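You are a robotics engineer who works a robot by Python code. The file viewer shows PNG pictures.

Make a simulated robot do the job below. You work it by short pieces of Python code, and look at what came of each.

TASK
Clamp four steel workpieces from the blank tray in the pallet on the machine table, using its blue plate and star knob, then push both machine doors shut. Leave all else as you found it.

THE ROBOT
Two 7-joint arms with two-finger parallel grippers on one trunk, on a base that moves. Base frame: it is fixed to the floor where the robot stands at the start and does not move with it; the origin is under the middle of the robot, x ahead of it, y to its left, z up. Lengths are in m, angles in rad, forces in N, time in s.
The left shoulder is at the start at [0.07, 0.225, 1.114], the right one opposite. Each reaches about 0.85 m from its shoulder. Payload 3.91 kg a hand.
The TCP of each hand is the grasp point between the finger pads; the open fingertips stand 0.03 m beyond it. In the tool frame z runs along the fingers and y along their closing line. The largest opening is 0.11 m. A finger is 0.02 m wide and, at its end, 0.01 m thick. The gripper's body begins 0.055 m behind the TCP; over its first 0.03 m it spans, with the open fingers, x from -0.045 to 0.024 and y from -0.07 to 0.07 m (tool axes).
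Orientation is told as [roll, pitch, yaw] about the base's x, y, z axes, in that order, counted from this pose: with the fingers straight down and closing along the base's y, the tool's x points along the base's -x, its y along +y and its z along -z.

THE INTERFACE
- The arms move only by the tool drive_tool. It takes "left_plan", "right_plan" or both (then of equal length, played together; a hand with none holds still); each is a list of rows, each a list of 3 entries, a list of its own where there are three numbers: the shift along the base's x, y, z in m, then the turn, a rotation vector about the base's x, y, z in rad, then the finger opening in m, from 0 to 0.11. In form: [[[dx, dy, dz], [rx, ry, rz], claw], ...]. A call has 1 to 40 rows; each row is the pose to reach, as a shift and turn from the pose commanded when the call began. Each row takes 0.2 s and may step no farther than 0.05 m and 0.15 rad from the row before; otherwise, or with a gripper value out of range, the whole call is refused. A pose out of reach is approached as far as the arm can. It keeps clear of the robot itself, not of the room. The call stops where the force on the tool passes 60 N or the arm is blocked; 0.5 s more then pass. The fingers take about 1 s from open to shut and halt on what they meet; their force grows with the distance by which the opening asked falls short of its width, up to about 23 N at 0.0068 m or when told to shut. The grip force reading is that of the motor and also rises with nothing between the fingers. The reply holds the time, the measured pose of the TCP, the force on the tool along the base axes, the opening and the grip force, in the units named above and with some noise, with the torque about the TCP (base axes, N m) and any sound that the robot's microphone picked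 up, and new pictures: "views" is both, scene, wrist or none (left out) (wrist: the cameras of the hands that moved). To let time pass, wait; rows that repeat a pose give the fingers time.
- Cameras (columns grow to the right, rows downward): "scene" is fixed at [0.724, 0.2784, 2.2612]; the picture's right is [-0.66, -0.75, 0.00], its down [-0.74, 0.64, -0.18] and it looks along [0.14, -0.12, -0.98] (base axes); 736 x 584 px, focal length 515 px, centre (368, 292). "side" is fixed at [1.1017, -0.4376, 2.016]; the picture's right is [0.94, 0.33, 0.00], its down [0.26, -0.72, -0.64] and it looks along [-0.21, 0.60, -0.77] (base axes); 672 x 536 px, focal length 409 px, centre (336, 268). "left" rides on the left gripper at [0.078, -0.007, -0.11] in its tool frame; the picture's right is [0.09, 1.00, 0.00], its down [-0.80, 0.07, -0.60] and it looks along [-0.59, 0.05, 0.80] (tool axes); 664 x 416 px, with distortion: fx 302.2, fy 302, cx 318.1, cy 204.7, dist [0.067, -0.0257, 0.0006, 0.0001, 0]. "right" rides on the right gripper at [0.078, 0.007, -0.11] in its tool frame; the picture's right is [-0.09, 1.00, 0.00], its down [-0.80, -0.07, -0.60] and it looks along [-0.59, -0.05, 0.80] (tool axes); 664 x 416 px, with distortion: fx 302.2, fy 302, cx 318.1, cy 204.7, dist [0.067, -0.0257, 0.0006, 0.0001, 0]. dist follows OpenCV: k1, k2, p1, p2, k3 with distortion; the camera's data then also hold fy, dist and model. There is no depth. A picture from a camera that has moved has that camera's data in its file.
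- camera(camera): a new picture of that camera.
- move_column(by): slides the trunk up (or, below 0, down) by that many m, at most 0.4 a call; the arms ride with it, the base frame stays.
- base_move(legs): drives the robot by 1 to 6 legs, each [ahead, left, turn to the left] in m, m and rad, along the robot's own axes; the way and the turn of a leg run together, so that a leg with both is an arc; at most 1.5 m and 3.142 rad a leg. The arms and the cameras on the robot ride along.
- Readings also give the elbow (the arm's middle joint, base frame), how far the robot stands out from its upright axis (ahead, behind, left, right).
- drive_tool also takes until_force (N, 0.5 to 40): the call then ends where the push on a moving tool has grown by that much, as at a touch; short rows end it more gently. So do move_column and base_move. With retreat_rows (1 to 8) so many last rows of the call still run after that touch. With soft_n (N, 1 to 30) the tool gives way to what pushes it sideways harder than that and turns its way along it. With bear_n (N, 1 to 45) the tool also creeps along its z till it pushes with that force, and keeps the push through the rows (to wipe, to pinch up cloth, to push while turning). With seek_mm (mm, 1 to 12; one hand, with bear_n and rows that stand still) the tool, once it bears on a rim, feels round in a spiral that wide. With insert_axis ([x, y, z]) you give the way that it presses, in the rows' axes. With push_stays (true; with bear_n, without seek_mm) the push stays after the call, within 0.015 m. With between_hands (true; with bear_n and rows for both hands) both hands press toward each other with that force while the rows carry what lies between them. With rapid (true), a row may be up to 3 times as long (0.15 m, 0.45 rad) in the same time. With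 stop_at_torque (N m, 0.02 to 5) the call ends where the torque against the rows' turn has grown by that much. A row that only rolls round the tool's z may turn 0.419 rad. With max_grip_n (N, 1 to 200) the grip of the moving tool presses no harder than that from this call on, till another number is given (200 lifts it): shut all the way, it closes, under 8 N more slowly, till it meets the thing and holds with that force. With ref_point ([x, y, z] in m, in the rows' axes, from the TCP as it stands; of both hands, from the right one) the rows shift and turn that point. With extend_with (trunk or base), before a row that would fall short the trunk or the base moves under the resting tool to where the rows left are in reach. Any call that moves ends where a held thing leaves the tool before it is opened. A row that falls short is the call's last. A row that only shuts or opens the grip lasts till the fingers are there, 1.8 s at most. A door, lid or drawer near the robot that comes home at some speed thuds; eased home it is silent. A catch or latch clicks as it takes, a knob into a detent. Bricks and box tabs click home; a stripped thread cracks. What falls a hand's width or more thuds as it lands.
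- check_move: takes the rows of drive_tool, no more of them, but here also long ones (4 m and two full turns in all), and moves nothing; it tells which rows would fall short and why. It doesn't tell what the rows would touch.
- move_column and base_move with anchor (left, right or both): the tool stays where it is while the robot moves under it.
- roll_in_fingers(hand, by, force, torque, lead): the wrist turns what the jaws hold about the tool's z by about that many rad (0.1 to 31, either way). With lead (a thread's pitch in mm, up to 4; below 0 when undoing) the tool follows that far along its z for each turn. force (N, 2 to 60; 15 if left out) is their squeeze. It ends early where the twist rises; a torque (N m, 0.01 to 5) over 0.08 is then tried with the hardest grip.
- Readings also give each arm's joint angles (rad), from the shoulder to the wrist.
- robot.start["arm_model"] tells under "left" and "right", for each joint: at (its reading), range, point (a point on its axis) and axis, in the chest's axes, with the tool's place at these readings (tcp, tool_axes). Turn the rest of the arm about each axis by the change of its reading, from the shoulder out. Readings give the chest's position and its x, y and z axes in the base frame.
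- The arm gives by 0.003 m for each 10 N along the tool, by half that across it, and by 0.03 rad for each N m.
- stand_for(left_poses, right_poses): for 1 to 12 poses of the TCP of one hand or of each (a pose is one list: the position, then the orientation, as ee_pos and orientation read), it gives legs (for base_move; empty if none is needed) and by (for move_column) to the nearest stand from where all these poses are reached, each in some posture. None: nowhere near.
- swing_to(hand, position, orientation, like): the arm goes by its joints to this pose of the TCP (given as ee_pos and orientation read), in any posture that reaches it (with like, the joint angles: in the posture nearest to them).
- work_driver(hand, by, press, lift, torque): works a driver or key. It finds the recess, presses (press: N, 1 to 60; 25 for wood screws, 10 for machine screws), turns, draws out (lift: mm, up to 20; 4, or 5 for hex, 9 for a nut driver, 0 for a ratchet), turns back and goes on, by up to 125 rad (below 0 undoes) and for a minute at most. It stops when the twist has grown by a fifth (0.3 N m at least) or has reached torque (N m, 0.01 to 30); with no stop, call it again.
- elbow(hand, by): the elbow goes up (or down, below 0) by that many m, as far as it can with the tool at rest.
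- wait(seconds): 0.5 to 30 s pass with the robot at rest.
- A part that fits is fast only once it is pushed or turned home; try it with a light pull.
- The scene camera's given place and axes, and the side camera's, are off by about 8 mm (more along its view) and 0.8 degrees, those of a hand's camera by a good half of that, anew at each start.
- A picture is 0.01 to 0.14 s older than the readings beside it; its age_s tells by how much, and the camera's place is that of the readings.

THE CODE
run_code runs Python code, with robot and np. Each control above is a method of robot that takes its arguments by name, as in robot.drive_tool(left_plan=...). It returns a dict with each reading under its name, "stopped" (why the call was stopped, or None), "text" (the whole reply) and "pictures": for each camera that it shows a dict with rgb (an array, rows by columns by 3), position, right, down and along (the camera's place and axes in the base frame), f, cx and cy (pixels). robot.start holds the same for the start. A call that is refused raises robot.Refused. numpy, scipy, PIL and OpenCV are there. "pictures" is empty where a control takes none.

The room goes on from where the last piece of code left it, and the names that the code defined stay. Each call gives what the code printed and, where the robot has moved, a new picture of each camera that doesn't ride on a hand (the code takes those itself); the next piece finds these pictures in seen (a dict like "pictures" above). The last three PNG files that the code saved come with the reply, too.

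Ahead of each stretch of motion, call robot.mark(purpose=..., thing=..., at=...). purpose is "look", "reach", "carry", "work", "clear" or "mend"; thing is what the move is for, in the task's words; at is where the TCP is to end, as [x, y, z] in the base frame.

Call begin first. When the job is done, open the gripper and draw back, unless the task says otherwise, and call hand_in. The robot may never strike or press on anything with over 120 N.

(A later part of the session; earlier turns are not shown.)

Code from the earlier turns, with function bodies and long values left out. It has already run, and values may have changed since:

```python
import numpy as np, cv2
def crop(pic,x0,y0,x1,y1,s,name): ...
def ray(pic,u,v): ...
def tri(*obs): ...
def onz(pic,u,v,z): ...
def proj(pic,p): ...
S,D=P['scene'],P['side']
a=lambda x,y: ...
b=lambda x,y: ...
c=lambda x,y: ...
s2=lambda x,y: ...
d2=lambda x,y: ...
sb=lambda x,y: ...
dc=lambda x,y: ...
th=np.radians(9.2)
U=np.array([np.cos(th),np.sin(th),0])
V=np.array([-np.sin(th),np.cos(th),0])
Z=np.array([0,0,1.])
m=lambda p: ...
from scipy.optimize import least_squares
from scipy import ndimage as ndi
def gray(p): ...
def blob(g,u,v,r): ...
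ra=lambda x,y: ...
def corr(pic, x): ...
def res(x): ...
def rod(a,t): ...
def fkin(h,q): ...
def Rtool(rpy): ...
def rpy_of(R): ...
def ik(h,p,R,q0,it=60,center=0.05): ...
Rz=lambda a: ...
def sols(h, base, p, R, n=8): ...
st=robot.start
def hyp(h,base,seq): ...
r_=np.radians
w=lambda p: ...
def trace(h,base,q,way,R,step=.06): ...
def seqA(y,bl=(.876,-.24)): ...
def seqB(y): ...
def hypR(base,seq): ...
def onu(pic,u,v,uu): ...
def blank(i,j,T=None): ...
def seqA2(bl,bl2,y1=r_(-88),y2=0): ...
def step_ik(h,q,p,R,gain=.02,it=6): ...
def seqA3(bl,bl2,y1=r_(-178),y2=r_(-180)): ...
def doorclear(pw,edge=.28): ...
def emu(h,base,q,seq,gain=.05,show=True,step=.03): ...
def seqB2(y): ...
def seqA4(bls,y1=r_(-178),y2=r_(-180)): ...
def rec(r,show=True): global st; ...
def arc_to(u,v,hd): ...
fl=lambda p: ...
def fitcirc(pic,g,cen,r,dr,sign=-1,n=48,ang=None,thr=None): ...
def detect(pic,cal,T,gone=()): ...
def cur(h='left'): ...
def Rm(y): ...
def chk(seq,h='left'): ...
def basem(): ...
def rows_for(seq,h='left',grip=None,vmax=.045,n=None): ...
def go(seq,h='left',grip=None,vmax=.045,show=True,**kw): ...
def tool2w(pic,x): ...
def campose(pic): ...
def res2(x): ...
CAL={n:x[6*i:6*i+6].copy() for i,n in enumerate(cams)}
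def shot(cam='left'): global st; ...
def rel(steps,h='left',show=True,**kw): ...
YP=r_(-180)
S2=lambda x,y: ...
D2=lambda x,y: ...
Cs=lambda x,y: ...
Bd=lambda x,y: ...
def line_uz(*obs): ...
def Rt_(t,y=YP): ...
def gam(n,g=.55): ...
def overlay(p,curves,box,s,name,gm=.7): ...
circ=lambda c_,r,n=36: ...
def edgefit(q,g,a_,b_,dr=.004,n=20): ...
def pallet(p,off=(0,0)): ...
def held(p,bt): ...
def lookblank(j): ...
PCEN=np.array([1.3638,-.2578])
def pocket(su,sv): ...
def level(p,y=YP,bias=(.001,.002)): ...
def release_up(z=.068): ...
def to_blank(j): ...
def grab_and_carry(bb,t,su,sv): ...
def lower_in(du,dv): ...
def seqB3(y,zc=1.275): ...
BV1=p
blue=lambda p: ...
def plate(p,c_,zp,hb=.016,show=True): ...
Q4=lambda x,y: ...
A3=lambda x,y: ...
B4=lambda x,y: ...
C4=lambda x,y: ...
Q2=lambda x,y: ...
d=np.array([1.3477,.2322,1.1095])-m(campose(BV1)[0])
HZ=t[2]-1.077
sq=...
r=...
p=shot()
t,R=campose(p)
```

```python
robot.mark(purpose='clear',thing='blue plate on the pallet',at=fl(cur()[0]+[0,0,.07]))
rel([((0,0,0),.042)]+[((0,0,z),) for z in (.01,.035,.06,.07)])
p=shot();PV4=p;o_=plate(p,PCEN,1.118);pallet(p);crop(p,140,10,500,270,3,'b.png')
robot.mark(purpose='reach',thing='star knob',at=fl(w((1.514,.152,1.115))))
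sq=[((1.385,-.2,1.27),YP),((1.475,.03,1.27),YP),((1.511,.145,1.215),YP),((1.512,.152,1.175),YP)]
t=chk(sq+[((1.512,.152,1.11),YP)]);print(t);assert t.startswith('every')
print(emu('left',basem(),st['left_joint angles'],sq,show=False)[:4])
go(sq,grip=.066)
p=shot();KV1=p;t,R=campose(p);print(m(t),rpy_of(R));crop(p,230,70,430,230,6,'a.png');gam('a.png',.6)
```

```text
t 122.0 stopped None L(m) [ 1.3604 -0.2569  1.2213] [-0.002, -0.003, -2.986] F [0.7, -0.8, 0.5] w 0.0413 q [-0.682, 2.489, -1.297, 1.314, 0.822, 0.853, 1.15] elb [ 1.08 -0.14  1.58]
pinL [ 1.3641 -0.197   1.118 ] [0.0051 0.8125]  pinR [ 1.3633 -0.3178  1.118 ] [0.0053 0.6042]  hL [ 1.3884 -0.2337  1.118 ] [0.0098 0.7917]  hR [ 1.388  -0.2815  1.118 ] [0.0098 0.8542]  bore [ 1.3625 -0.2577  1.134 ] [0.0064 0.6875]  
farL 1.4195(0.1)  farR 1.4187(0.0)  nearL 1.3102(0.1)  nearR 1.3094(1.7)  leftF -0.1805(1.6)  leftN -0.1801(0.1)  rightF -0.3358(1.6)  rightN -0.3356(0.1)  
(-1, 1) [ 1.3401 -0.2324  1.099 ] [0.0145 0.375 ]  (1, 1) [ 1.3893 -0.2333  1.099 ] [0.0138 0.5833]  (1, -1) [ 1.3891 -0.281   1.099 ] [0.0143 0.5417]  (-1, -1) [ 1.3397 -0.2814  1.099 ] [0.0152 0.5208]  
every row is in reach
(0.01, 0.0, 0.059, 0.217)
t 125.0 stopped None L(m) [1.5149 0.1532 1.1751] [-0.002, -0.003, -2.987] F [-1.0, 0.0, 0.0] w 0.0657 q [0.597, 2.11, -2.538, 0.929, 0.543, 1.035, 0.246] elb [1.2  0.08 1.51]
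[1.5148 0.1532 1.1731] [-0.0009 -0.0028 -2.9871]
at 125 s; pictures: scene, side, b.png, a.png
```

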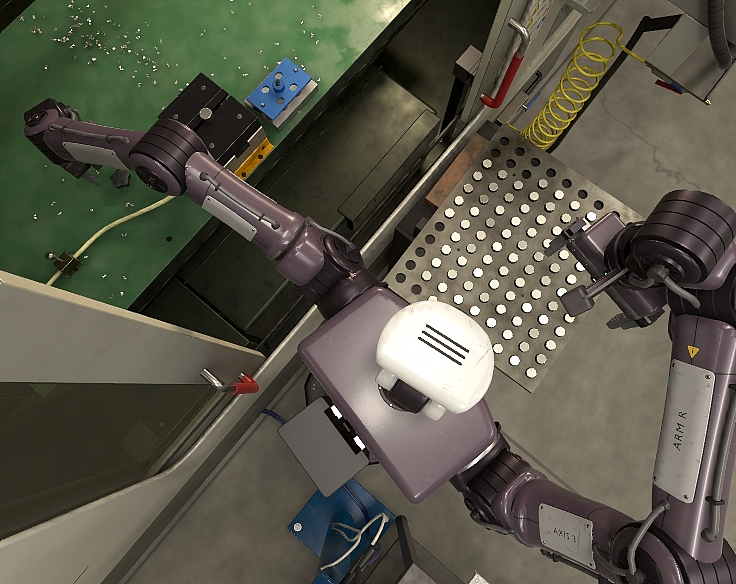

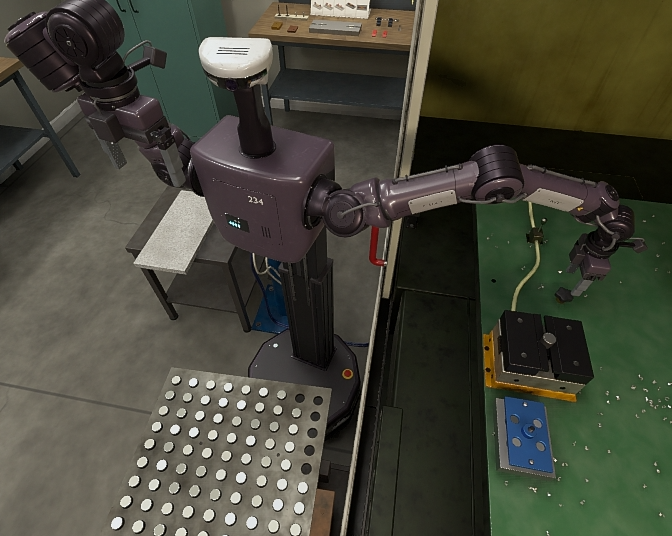

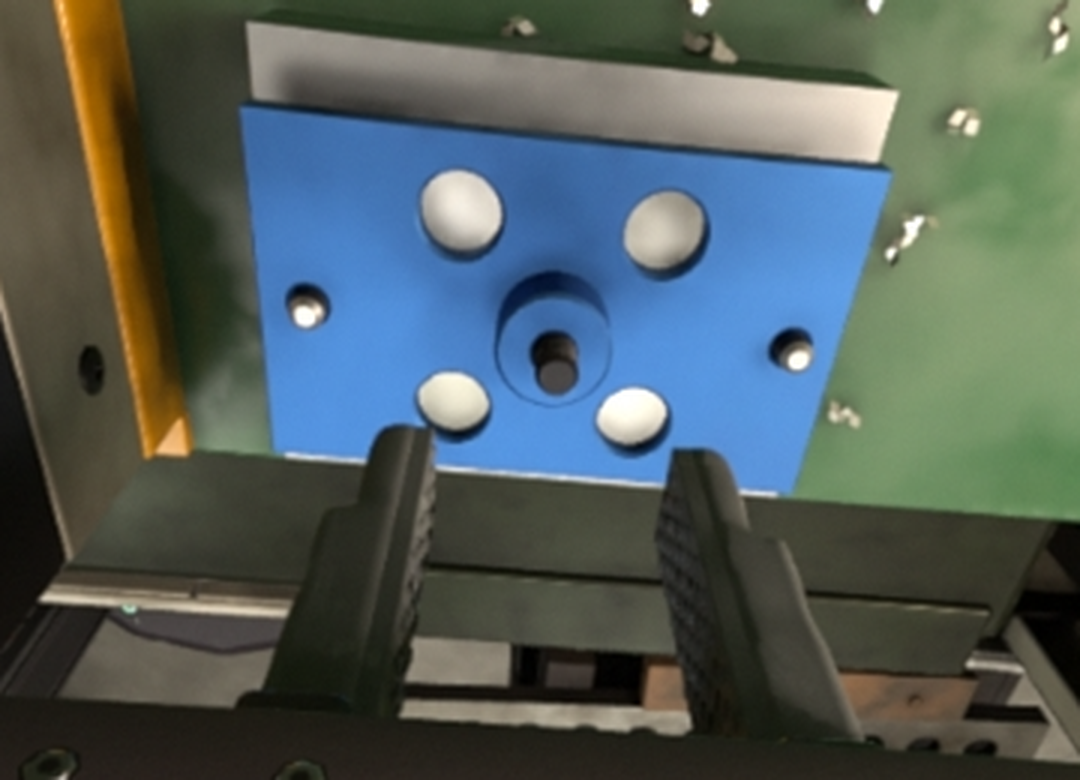

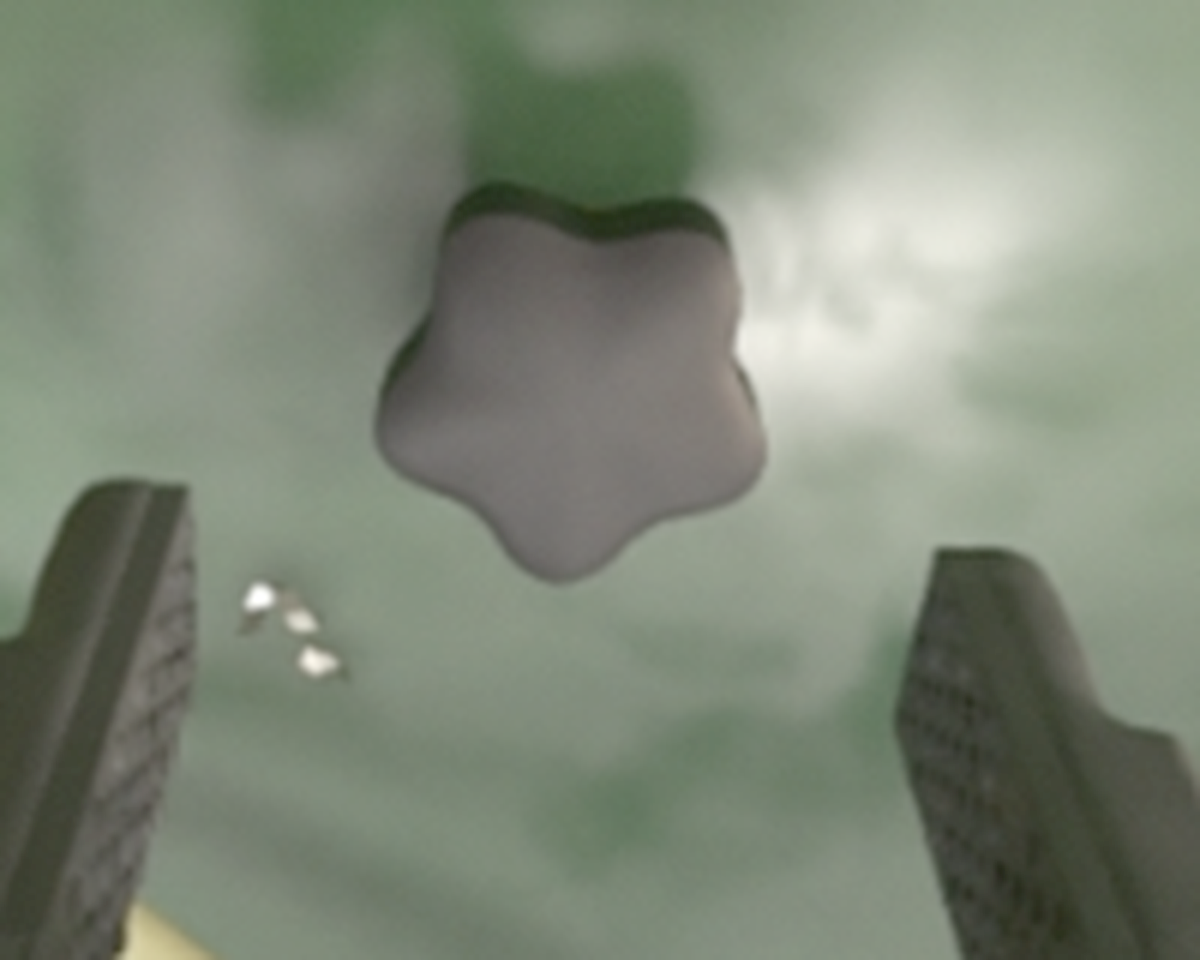

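```python
def starpts(x,z,an): 
    r=x[2]+x[3]*np.cos(5*(an-x[4]));return np.stack([x[0]+r*np.cos(an),x[1]+r*np.sin(an),0*an+z],1)
MW=np.array([U,V,Z])
def fitstar(p,x,z,dr=.003,g=None,fix=False,skip=None):
    q=corr(p,CAL[p.get('cam','scene')]);g=np.log(np.asarray(p['rgb']).astype(float)[:,:,[0,2]].mean(2)+6) if g is None else g
    an=np.linspace(0,2*np.pi,90,endpoint=False);x=np.array(x,float)
    if skip is not None: an=an[np.abs(np.sin(an-skip))<.88]
    for it in range(3):
        rs=np.linspace(-dr,dr,41);dirs=np.stack([np.cos(an),np.sin(an),0*an],1);X=starpts(x,z,an)[:,None]+dirs[:,None]*rs[None,:,None]
        uv=proj(q,X.reshape(-1,3)@MW);pr=ndi.map_coordinates(g,[uv[:,1],uv[:,0]],order=1).reshape(len(an),-1)
        gr=np.abs(ndi.gaussian_filter1d(pr,2.5,axis=1,order=1));E=X[np.arange(len(an)),gr.argmax(1)]
        def f(y):
            if fix: y=np.r_[y[:2],x[2:4],y[4]]
            d=E[:,:2]-y[:2];return np.hypot(*d.T)-y[2]-y[3]*np.cos(5*(np.arctan2(d[:,1],d[:,0])-y[4]))
        s=least_squares(f,x,loss='cauchy',f_scale=.0003,x_scale=[.001,.001,.001,.001,.05]);x=s.x;dr=max(dr*.6,.001)
    return x,float(np.mean(np.abs(s.fun)<.0004))
q=corr(KV1,CAL['left']);Q6=lambda x,y:(q,230+x/6-.5,70+y/6-.5)
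tips=np.array([m(onz(*Q6(*xy),1.099)) for xy in((560,583),(378,437),(465,223),(713,240),(766,462))]);cen=tips.mean(0);print(tips-cen,cen)
for z in (1.095,1.099,1.103):
    c_=m(onz(q,*proj(q,w(cen))[0],z));xs,ok=fitstar(KV1,[*c_[:2],.0192,.002,np.pi],z,.0015);print(z,xs,ok)
    if z==1.099: XS=xs
an=np.linspace(0,2*np.pi,60,endpoint=False)
overlay(KV1,[(starpts(XS,1.099,an)@MW,(255,0,0)),(starpts(XS,1.087,an)@MW,(0,255,255))],np.array((280,90,375,180)),10,'a.png',.6)
for nm,pic,box in(('b.png',dict(S,cam='scene'),(100,160,140,200)),('c.png',dict(D,cam='side'),(545,275,585,315))):
    overlay(pic,[(starpts(XS,1.099,an)@MW,(255,0,0)),(starpts(XS,1.087,an)@MW,(0,255,255)),(circ(w((*XS[:2],1.069)),.01),(255,255,0))],np.array(box),18,nm,.55)
```

```text
[[-0.024  -0.0004  0.    ]
 [-0.0068  0.0221  0.    ]
 [ 0.0184  0.0137  0.    ]
 [ 0.0187 -0.0128  0.    ]
 [-0.0062 -0.0226  0.    ]] [1.5156 0.1508 1.099 ]
1.095 [1.5137 0.1504 0.021  0.0025 3.1393] 0.7111111111111111
1.099 [1.5151 0.1507 0.0209 0.0026 3.1371] 0.9
1.103 [1.5168 0.151  0.0205 0.0025 3.1377] 0.8888888888888888
at 125 s; pictures: a.png, b.png, c.png
```

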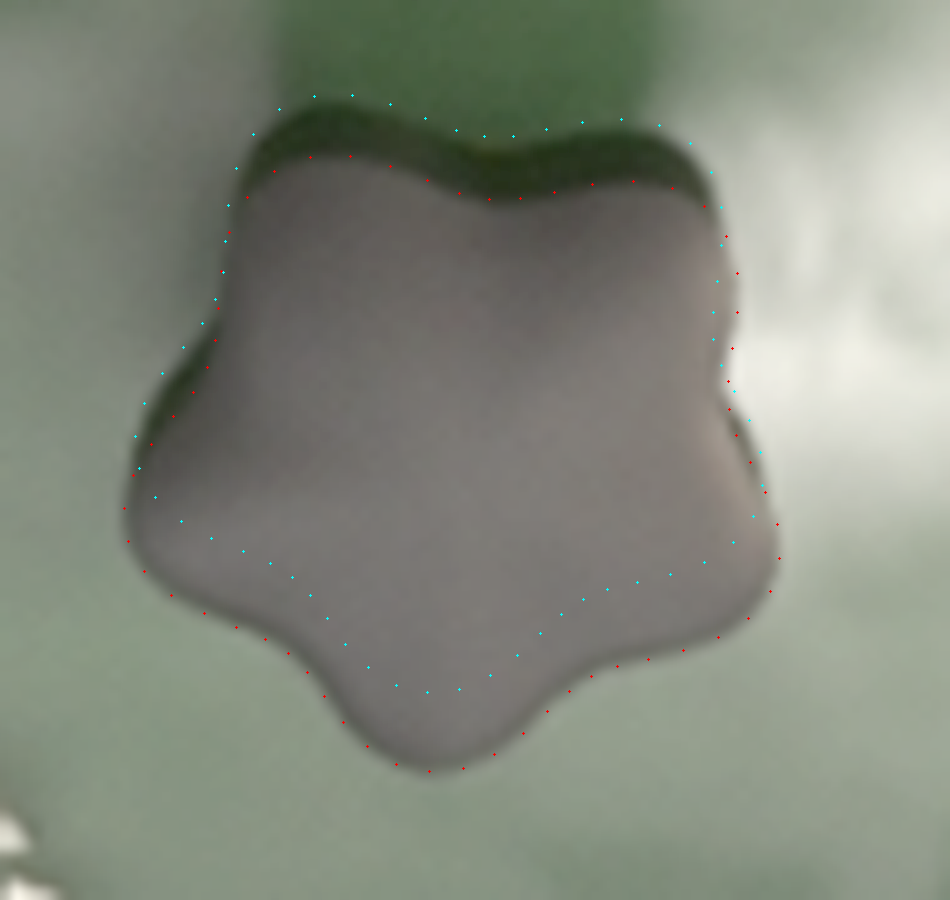

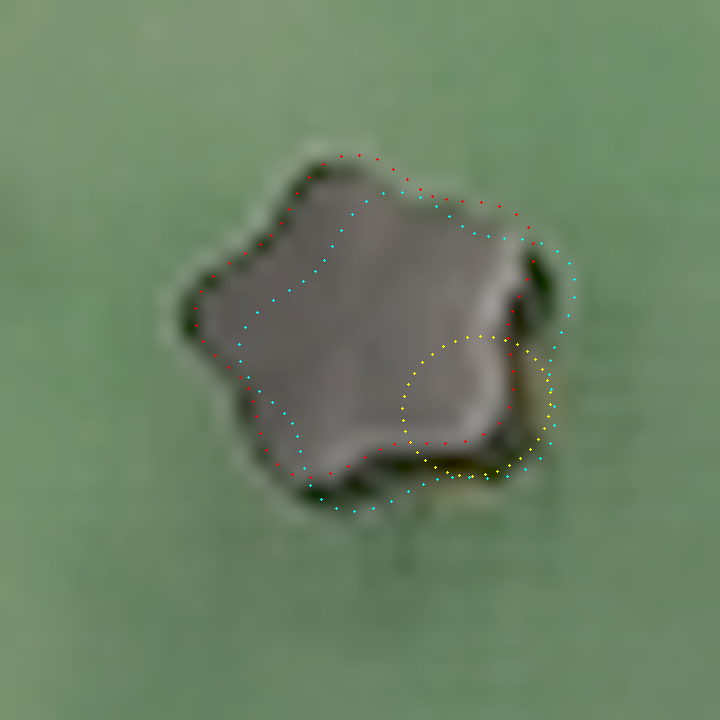

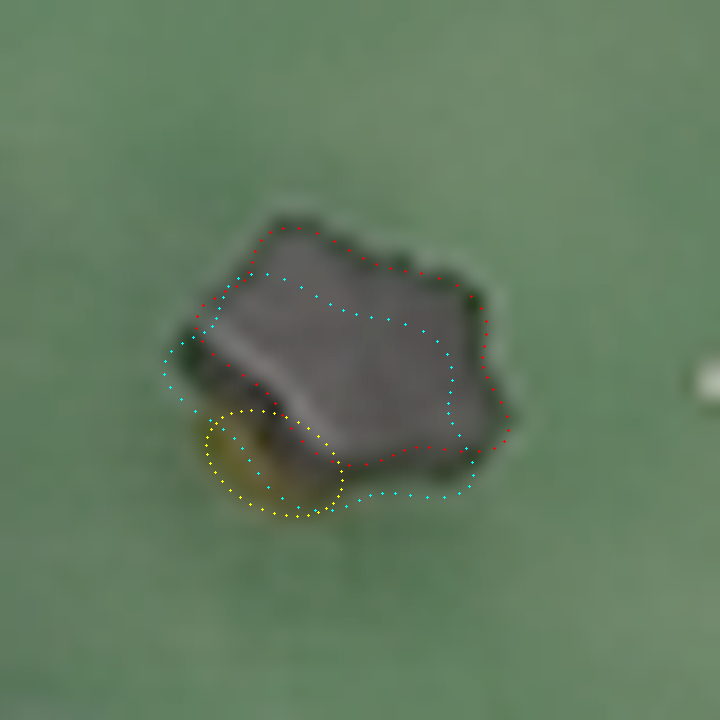

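```python
d=np.array([1.5148,.1507,1.111])-m(campose(KV1)[0]);print(d)
r=rel([(d*[kk,kk,k],.058) for kk,k in ((.5,.15),(1,.45),(1,.75),(1,.93),(1,1))])
p=shot();t,R=campose(p);xs,ok=fitstar(p,XS,1.099,.002);print(m(t),rpy_of(R),xs,ok);KV2=p
overlay(p,[(starpts(xs,1.099,an)@MW,(255,0,0))],np.array((230,100,420,250)),6,'a.png',.6)
```

```text
[-0.     -0.0025 -0.0621]
t 127.0 stopped None L(m) [1.5122 0.1502 1.1128] [0.004, 0.0, -2.987] F [0.4, 0.4, -0.2] w 0.0574 q [0.766, 2.079, -2.51, 0.956, 0.182, 0.963, -0.033] elb [1.21 0.09 1.49]
[1.5138 0.1482 1.111 ] [ 0.0034  0.0028 -2.9866] [1.5162 0.1495 0.0208 0.0026 3.1338] 0.8666666666666667
at 127 s; pictures: scene, side, a.png
```

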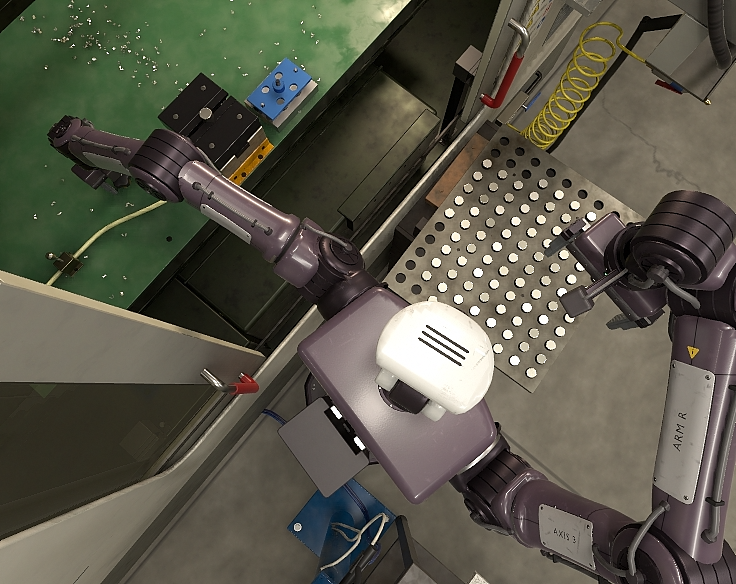

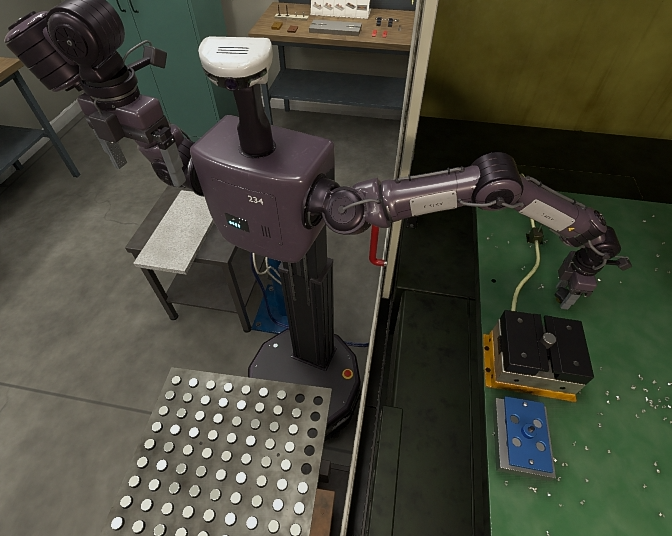

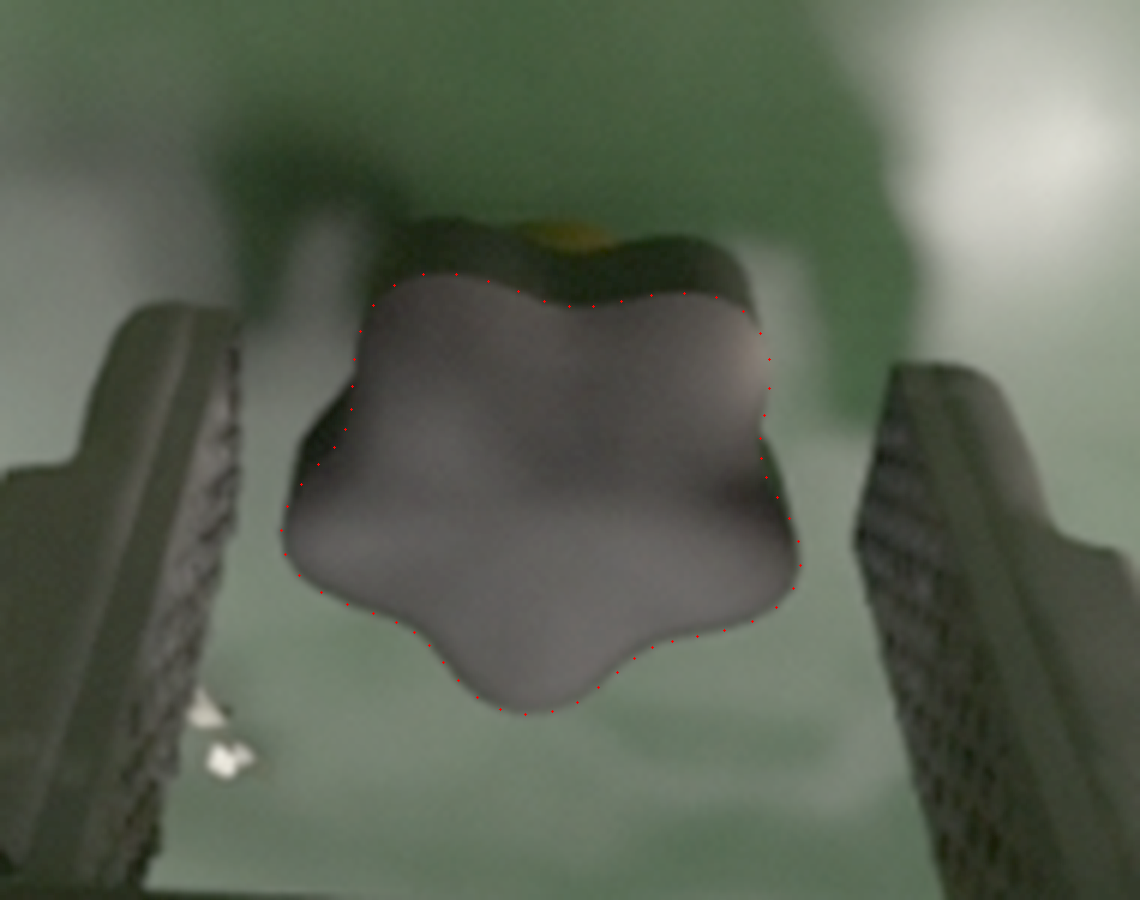

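```python
r=rel([((.002,.001,0),),((.002,.001,0),0.)]);print(r['left_grasp_force'],r['left_moment'])
p=shot();t,R=campose(p);xs,ok=fitstar(p,xs,1.099,.002);print(m(t),rpy_of(R),xs,ok);KV3=p
KZ=t[2]-1.099;print('in tool',R.T@(w((*xs[:2],1.099))-t))
overlay(p,[(starpts(xs,1.099,an)@MW,(255,0,0))],np.array((230,100,420,250)),6,'a.png',.6)
YK=r_(-70)
sq=[((1.515,.15,1.19),r_(-172)),((1.48,.06,1.285),r_(-145)),((1.385,-.2,1.285),r_(-85)),((1.363,-.258,1.245),YK),((1.363,-.258,1.197),YK)]
print(chk(sq+[((1.363,-.258,1.175),YK)]));print(emu('left',basem(),st['left_joint angles'],sq)[:4])
```

```text
t 128.5 stopped None L(m) [1.5144 0.1516 1.1121] [0.001, -0.003, -2.984] F [0.0, 0.6, 0.0] w 0.0444 q [0.784, 2.072, -2.524, 0.935, 0.176, 0.977, -0.035] elb [1.21 0.09 1.49]
23.2 [0.01, 0.0, -0.02]
[1.5161 0.1502 1.111 ] [-0.0006 -0.0017 -2.9824] [1.5164 0.1502 0.0209 0.0026 3.1348] 0.8333333333333334
in tool [ 0.0004 -0.0001  0.012 ]
every row is in reach
[1.515 0.15  1.19 ] [ 0.58  2.19 -2.31  1.    0.11  1.07  0.06] err 0.000 sv 0.077 elbow [1.19 0.09 1.53] j5 [1.45 0.14 1.42]
[1.48  0.06  1.285] [ 0.25  2.42 -1.86  1.25 -0.13  1.13  0.5 ] err 0.000 sv 0.107 elbow [1.15 0.06 1.61] j5 [1.41 0.05 1.51]
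[ 1.385 -0.2    1.285] [ 0.01  2.38 -1.    1.34 -0.78  0.99  1.63] err 0.000 sv 0.094 elbow [ 1.14 -0.01  1.61] j5 [ 1.32 -0.2   1.52]
[ 1.363 -0.258  1.245] [-0.11  2.25 -0.77  1.27 -0.88  0.89  1.93] err 0.000 sv 0.080 elbow [ 1.15 -0.04  1.58] j5 [ 1.3  -0.26  1.48]
[ 1.363 -0.258  1.197] [-0.11  2.16 -0.76  1.28 -0.85  0.8   1.96] err 0.000 sv 0.076 elbow [ 1.17 -0.04  1.56] j5 [ 1.31 -0.26  1.44]
(0.09, 0.0, 0.068, 0.206)
at 128 s; pictures: scene, side, a.png
```

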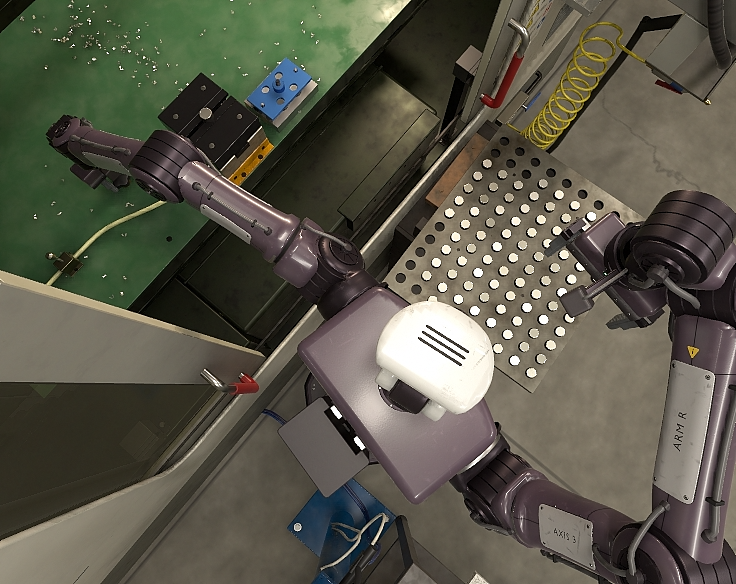

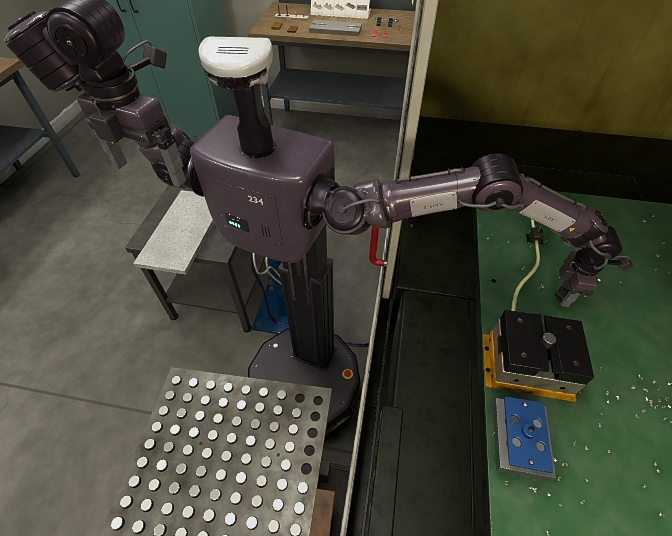

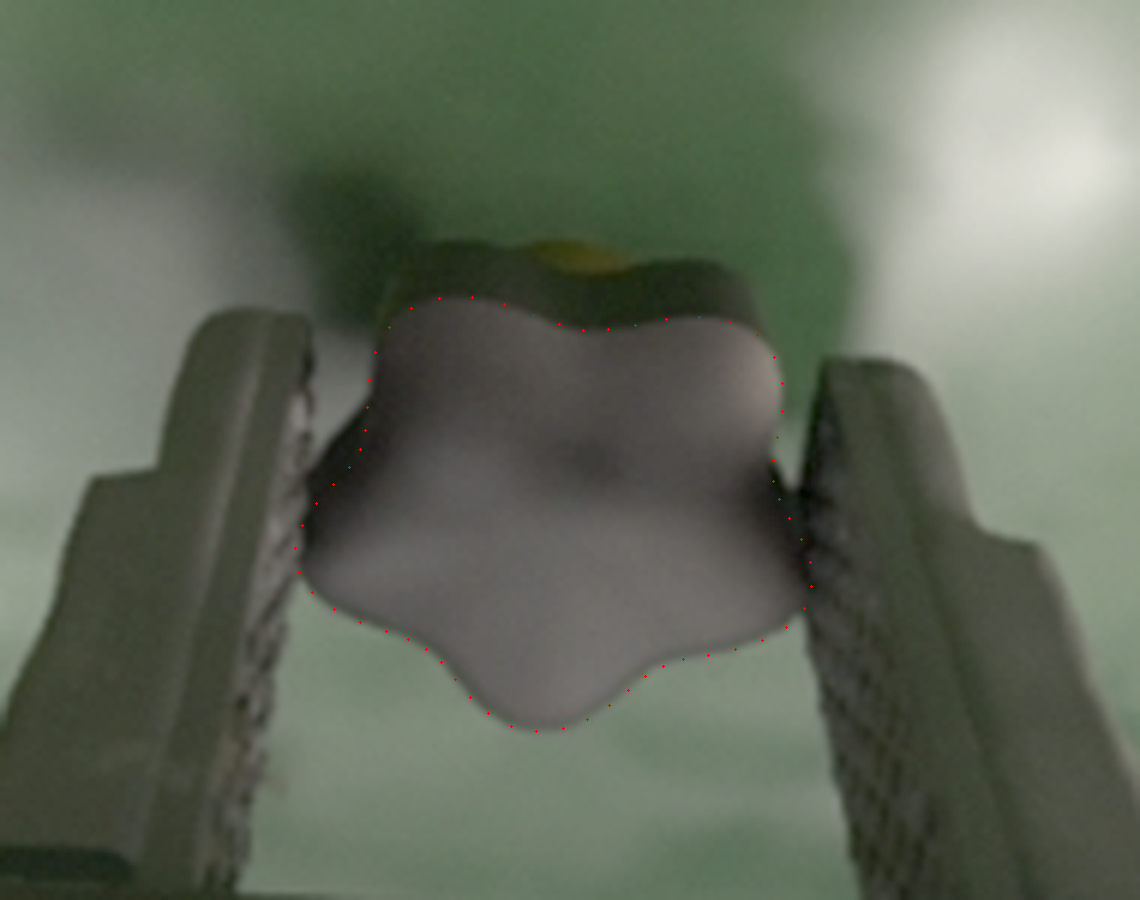

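```python
robot.mark(purpose='carry',thing='star knob to the stud',at=fl(w((*PCEN,1.19))))
YK=r_(-55)
sq=[((1.515,.151,1.135),YP),((1.513,.145,1.2),r_(-168)),((1.48,.06,1.285),r_(-140)),((1.385,-.2,1.285),r_(-75)),((1.363,-.258,1.245),YK),((1.363,-.258,1.197),YK)]
r=go(sq,vmax=.028);print(r['left_grasp_force'],r['left_moment'],r.get("left joints allow a turn about the tool's z of"))
def yaw_of(R): return (rpy_of(R)[2]-th)
def knobview(p,name='a.png'):
    t,R=campose(p);z=t[2]-KZ;q=corr(p,CAL['left']);g=blue(p)
    xs,ok=fitstar(p,[*m(t)[:2],.0209,.0026,yaw_of(R)],z,.002);print('tcp',m(t),rpy_of(R),'knob',xs,ok,'in tool',R.T@(w((*xs[:2],z))-t),'rel yaw',round(xs[4]-yaw_of(R),3))
    cv=[(starpts(xs,z,an)@MW,(255,0,0))]
    for du,dv,r in ((0,.06,.005),(0,-.06,.005),(.024,.024,.01),(.024,-.024,.01),(-.024,.024,.01),(-.024,-.024,.01)):
        o=np.array([du+.007*dv,dv-.007*du]);f=fitcirc(q,g,w((*(PCEN+o),1.118)),r,.003,sign=1)
        if f and f[2]>.6: print((du,dv),m(f[0])[:2]-o,np.round(f[1:3],4));cv.append((circ(f[0],f[1]),(255,255,0)))
    overlay(p,cv,np.array((170,0,480,260)),4,name,.7);return xs
p=shot();knobview(p);pallet(p)
```

```text
t 134.3 stopped None L(m) [ 1.363  -0.258   1.1971] [0.0, 0.001, -0.802] F [0.5, -0.5, -0.9] w 0.0444 q [-0.03, 2.121, -0.737, 1.26, -0.984, 0.745, 2.122] elb [ 1.17 -0.03  1.55]
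23.3 [-0.01, -0.02, 0.0] [6.283, -1.047]
tcp [ 1.3639 -0.2581  1.1961] [ 0.0005  0.0026 -0.7982] knob [ 1.3635 -0.2579  0.0208  0.0026 -0.9638] 0.8111111111111111 in tool [ 0.0004 -0.0002  0.012 ] rel yaw -0.005
(0, 0.06) [ 1.3649 -0.2577] [0.0051 0.6458]
(-0.024, 0.024) [ 1.3642 -0.2577] [0.0096 0.75  ]
(-0.024, -0.024) [ 1.3641 -0.2569] [0.0094 0.6458]
farL 1.4183(0.1)  farR 1.4158(1.3)  nearL 1.3078(2.1)  nearR 1.3091(0.1)  leftF -0.1835(0.3)  leftN -0.1833(2.0)  rightF -0.3310(1.2)  rightN -0.3318(1.8)  
(-1, 1) [ 1.3379 -0.234   1.099 ] [0.0148 0.5625]  (1, 1) [ 1.3887 -0.2348  1.099 ] [0.015  0.5625]  (1, -1) [ 1.3864 -0.282   1.099 ] [0.0153 0.5208]  (-1, -1) [ 1.3397 -0.2818  1.099 ] [0.0153 0.5417]
at 134 s; pictures: scene, side, a.png
```

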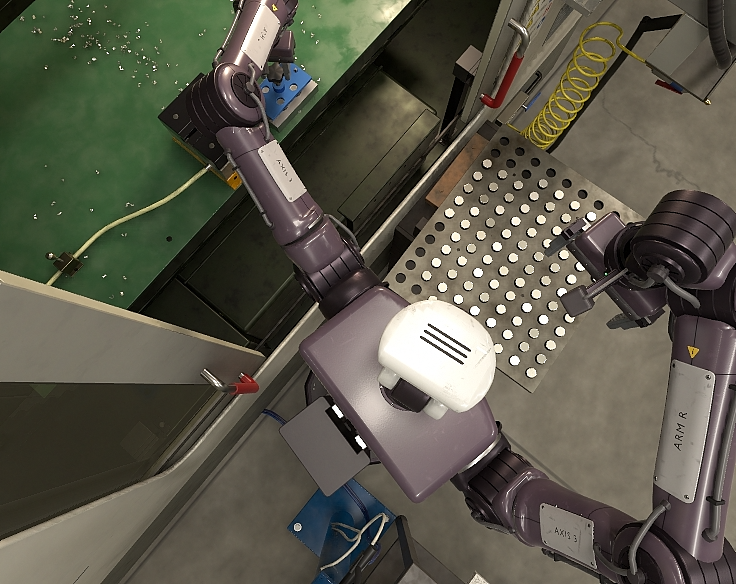

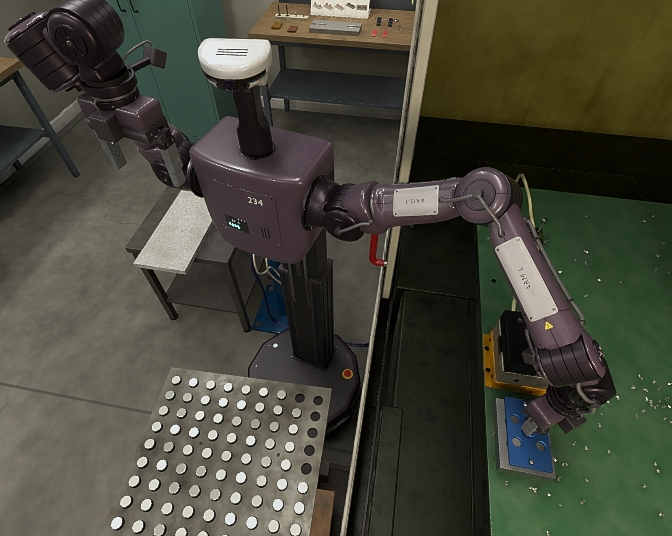

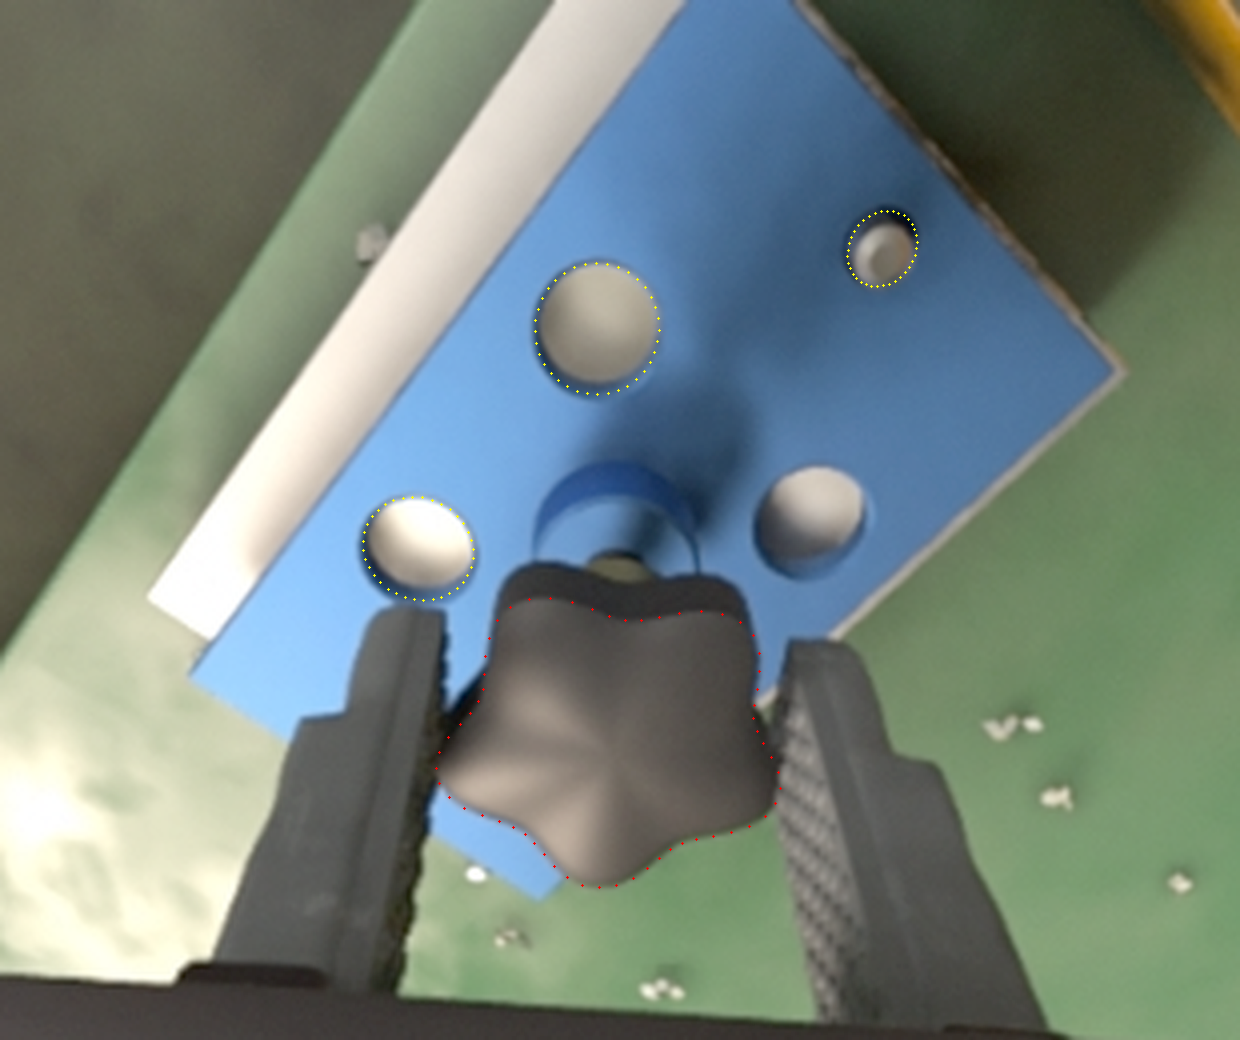

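```python
r=rel([((.0003,.0003,-z),) for z in (.002,.004,.006,.008,.01,.012,.014,.016,.018,.02,.022)],until_force=4)
p=shot();knobview(p);pallet(p);print(r['left_moment'],r.get('heard'))
```

```text
t 136.7 stopped stopped in row 9 (left hand): the force on the tool changed by as much as was asked; the commanded pose now lies on the row's line, as far along as the tool got L(m) [ 1.3636 -0.2574  1.1838] [0.0, -0.001, -0.802] F [0.4, 0.4, 0.4] w 0.0444 q [-0.028, 2.093, -0.737, 1.258, -0.974, 0.719, 2.126] elb [ 1.18 -0.03  1.54]
tcp [ 1.363  -0.2579  1.1823] [-0.0006  0.0006 -0.7993] knob [ 1.3625 -0.2577  0.0208  0.0026 -0.9619] 0.8222222222222222 in tool [ 0.0004 -0.0003  0.012 ] rel yaw -0.002
(0, 0.06) [ 1.3648 -0.2584] [0.0044 0.875 ]
(0.024, 0.024) [ 1.3626 -0.2579] [0.0095 0.8333]
(-0.024, 0.024) [ 1.3625 -0.2569] [0.0091 0.75  ]
(-0.024, -0.024) [ 1.3631 -0.2576] [0.0098 0.7083]
farL 1.4171(0.1)  farR 1.4183(1.3)  nearL 1.3072(2.2)  nearR 1.3079(0.0)  leftF -0.1837(0.4)  leftN -0.1839(1.9)  rightF -0.3320(2.1)  rightN -0.3314(1.5)  
(-1, 1) [ 1.341  -0.2337  1.099 ] [0.0144 0.6042]  (1, 1) [ 1.3893 -0.2331  1.099 ] [0.0143 0.5208]  (1, -1) [ 1.3877 -0.2802  1.099 ] [0.0152 0.6458]  (-1, -1) [ 1.3375 -0.281   1.099 ] [0.0148 0.6042]  
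[-0.02, -0.05, -0.02] None
at 137 s; pictures: scene, side, a.png
```

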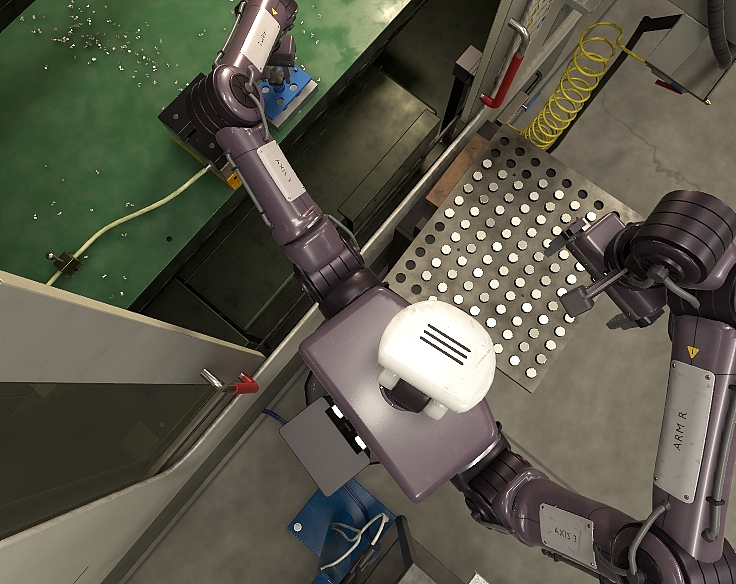

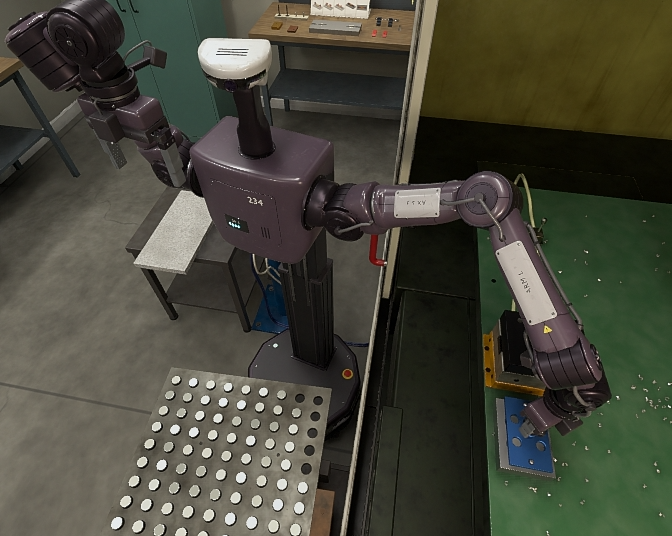

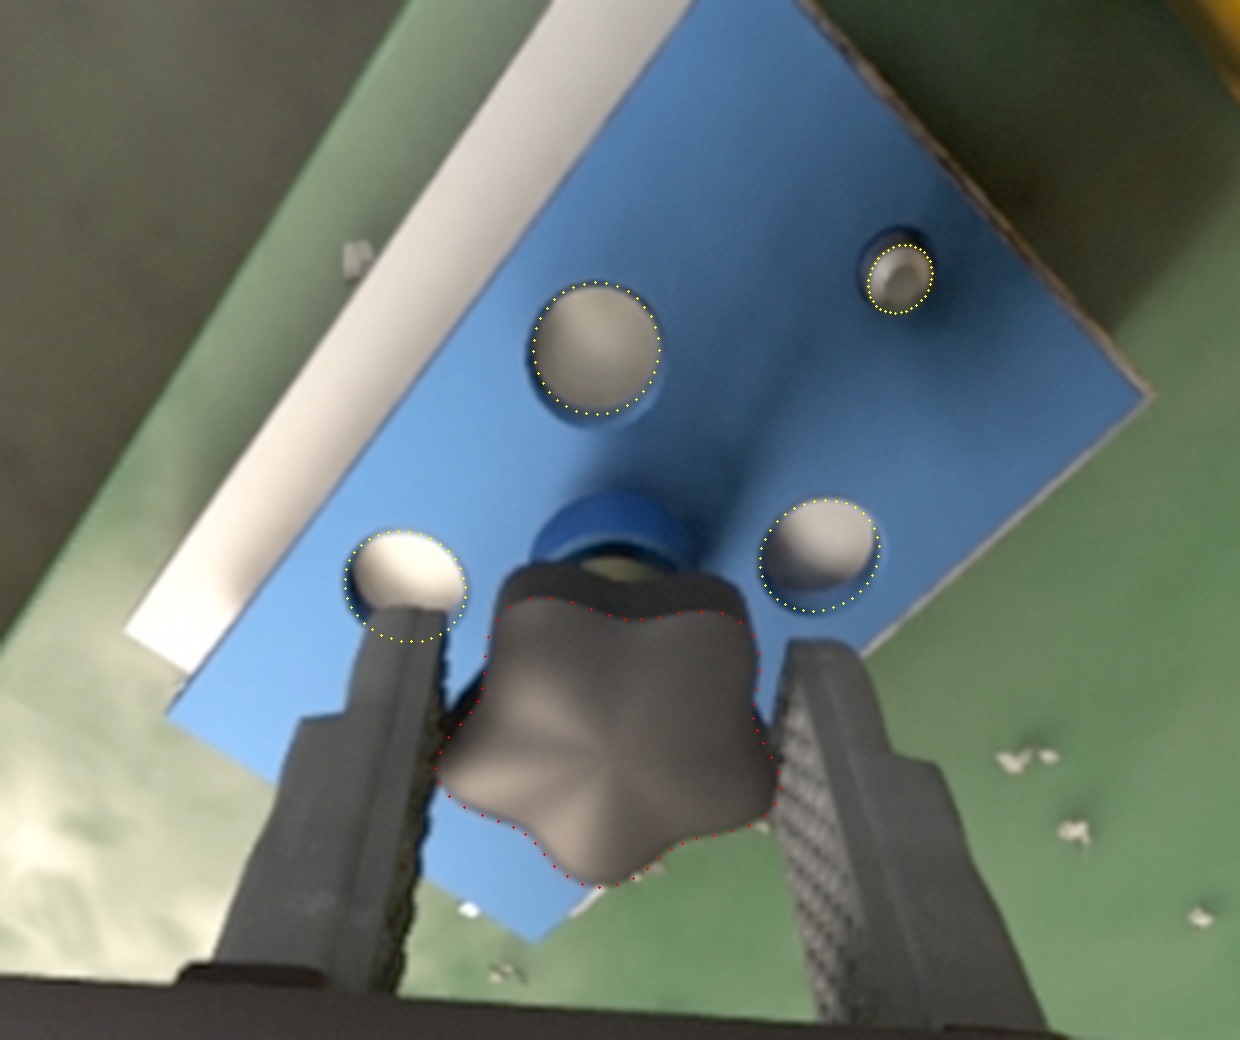

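```python
robot.mark(purpose='work',thing='star knob',at=fl(w((*PCEN,1.176))))
def angs(total,step=.38):
    n=2
    pr=lambda n:np.minimum(1,np.minimum((np.arange(n)+1)*.5,(n-np.arange(n))*.5))
    while pr(n).sum()*step<abs(total): n+=1
    return total*np.cumsum(pr(n))/pr(n).sum()
ST=r_(288)
print(robot.check_move(left_plan=[[[0,0,0],[0,0,float(a_)],0.] for a_ in angs(-ST)])['text'])
r=rel([((0,0,0),0.,(0,0,a_)) for a_ in angs(-ST,.3)],bear_n=4,stop_at_torque=.35)
print(r['text'])
p=shot();knobview(p);pallet(p)
```

```text
every row is in reach
t 140.7 stopped None L(m) [ 1.3635 -0.2582  1.182 ] [-0.001, 0.002, 0.456] F [2.4, -1.7, 3.1] w 0.0444 q [-0.749, 2.442, -1.232, 1.307, 0.77, 0.794, -1.719] elb [ 1.09 -0.14  1.55]
time_s: 140.7
left_ee_pos: [1.3872, -0.0369, 1.182]
left_orientation: [-0.001, 0.002, 0.456]
left_force: [2.4, -1.7, 3.1]
left_moment: [-0.02, -0.04, 0.06]
left_width: 0.0444
left_grasp_force: 22.9
left_joint angles: [-0.749, 2.442, -1.232, 1.307, 0.77, 0.794, -1.719]
left_elbow: [1.1008, 0.0324, 1.5547]
right_ee_pos: [0.6275, -0.0216, 1.62]
right_orientation: [-0.001, 0.001, -1.638]
right_force: [-0.4, -0.3, -0.4]
right_moment: [0.02, 0.0, -0.02]
right_width: 0.1098
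right_grasp_force: 0.2
right_joint angles: [2.95, 0.326, -2.175, 1.442, 0.897, 2.016, -1.332]
right_elbow: [0.3708, 0.1651, 1.6845]
left joints allow a turn about the tool's z of: [1.571, -6.109]
trunk travel left (down, up): [-0.897, 0.043]
robot x, y, heading: [0.6812, 0.278, -1.639]
stands out: [0.369, 0.265, 0.776, 0.381]
chest position: [0.6853, 0.2774, 1.4007]
chest axes: [[-0.066, -0.9978, -0.0027], [0.9978, -0.066, -0.0023], [0.0021, -0.0029, 1.0]]
tcp [ 1.3644 -0.2587  1.1815] [-0.001   0.0019  0.4567] knob [ 1.3638 -0.2592  0.0207  0.0026  0.2896] 0.8111111111111111 in tool [ 0.0007 -0.0003  0.012 ] rel yaw -0.006
(0, 0.06) [ 1.3652 -0.2582] [0.0053 0.6042]
(0, -0.06) [ 1.3656 -0.2585] [0.0054 0.6458]
(-0.024, 0.024) [ 1.3639 -0.2595] [0.0085 0.6875]
(-0.024, -0.024) [ 1.3639 -0.2582] [0.0089 0.7292]
farL 1.4187(2.4)  farR 1.4190(0.8)  nearL 1.3103(0.1)  nearR 1.3094(2.0)  leftF -0.1831(2.3)  leftN -0.1847(1.4)  rightF -0.3344(0.1)  rightN -0.3335(0.3)  
(-1, 1) [ 1.3397 -0.2335  1.099 ] [0.016 0.5  ]  (1, 1) [ 1.3871 -0.2335  1.099 ] [0.0147 0.4792]  (1, -1) [ 1.3873 -0.2828  1.099 ] [0.0144 0.5   ]  (-1, -1) [ 1.3396 -0.2818  1.099 ] [0.0145 0.6458]
at 141 s; pictures: scene, side, a.png
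```

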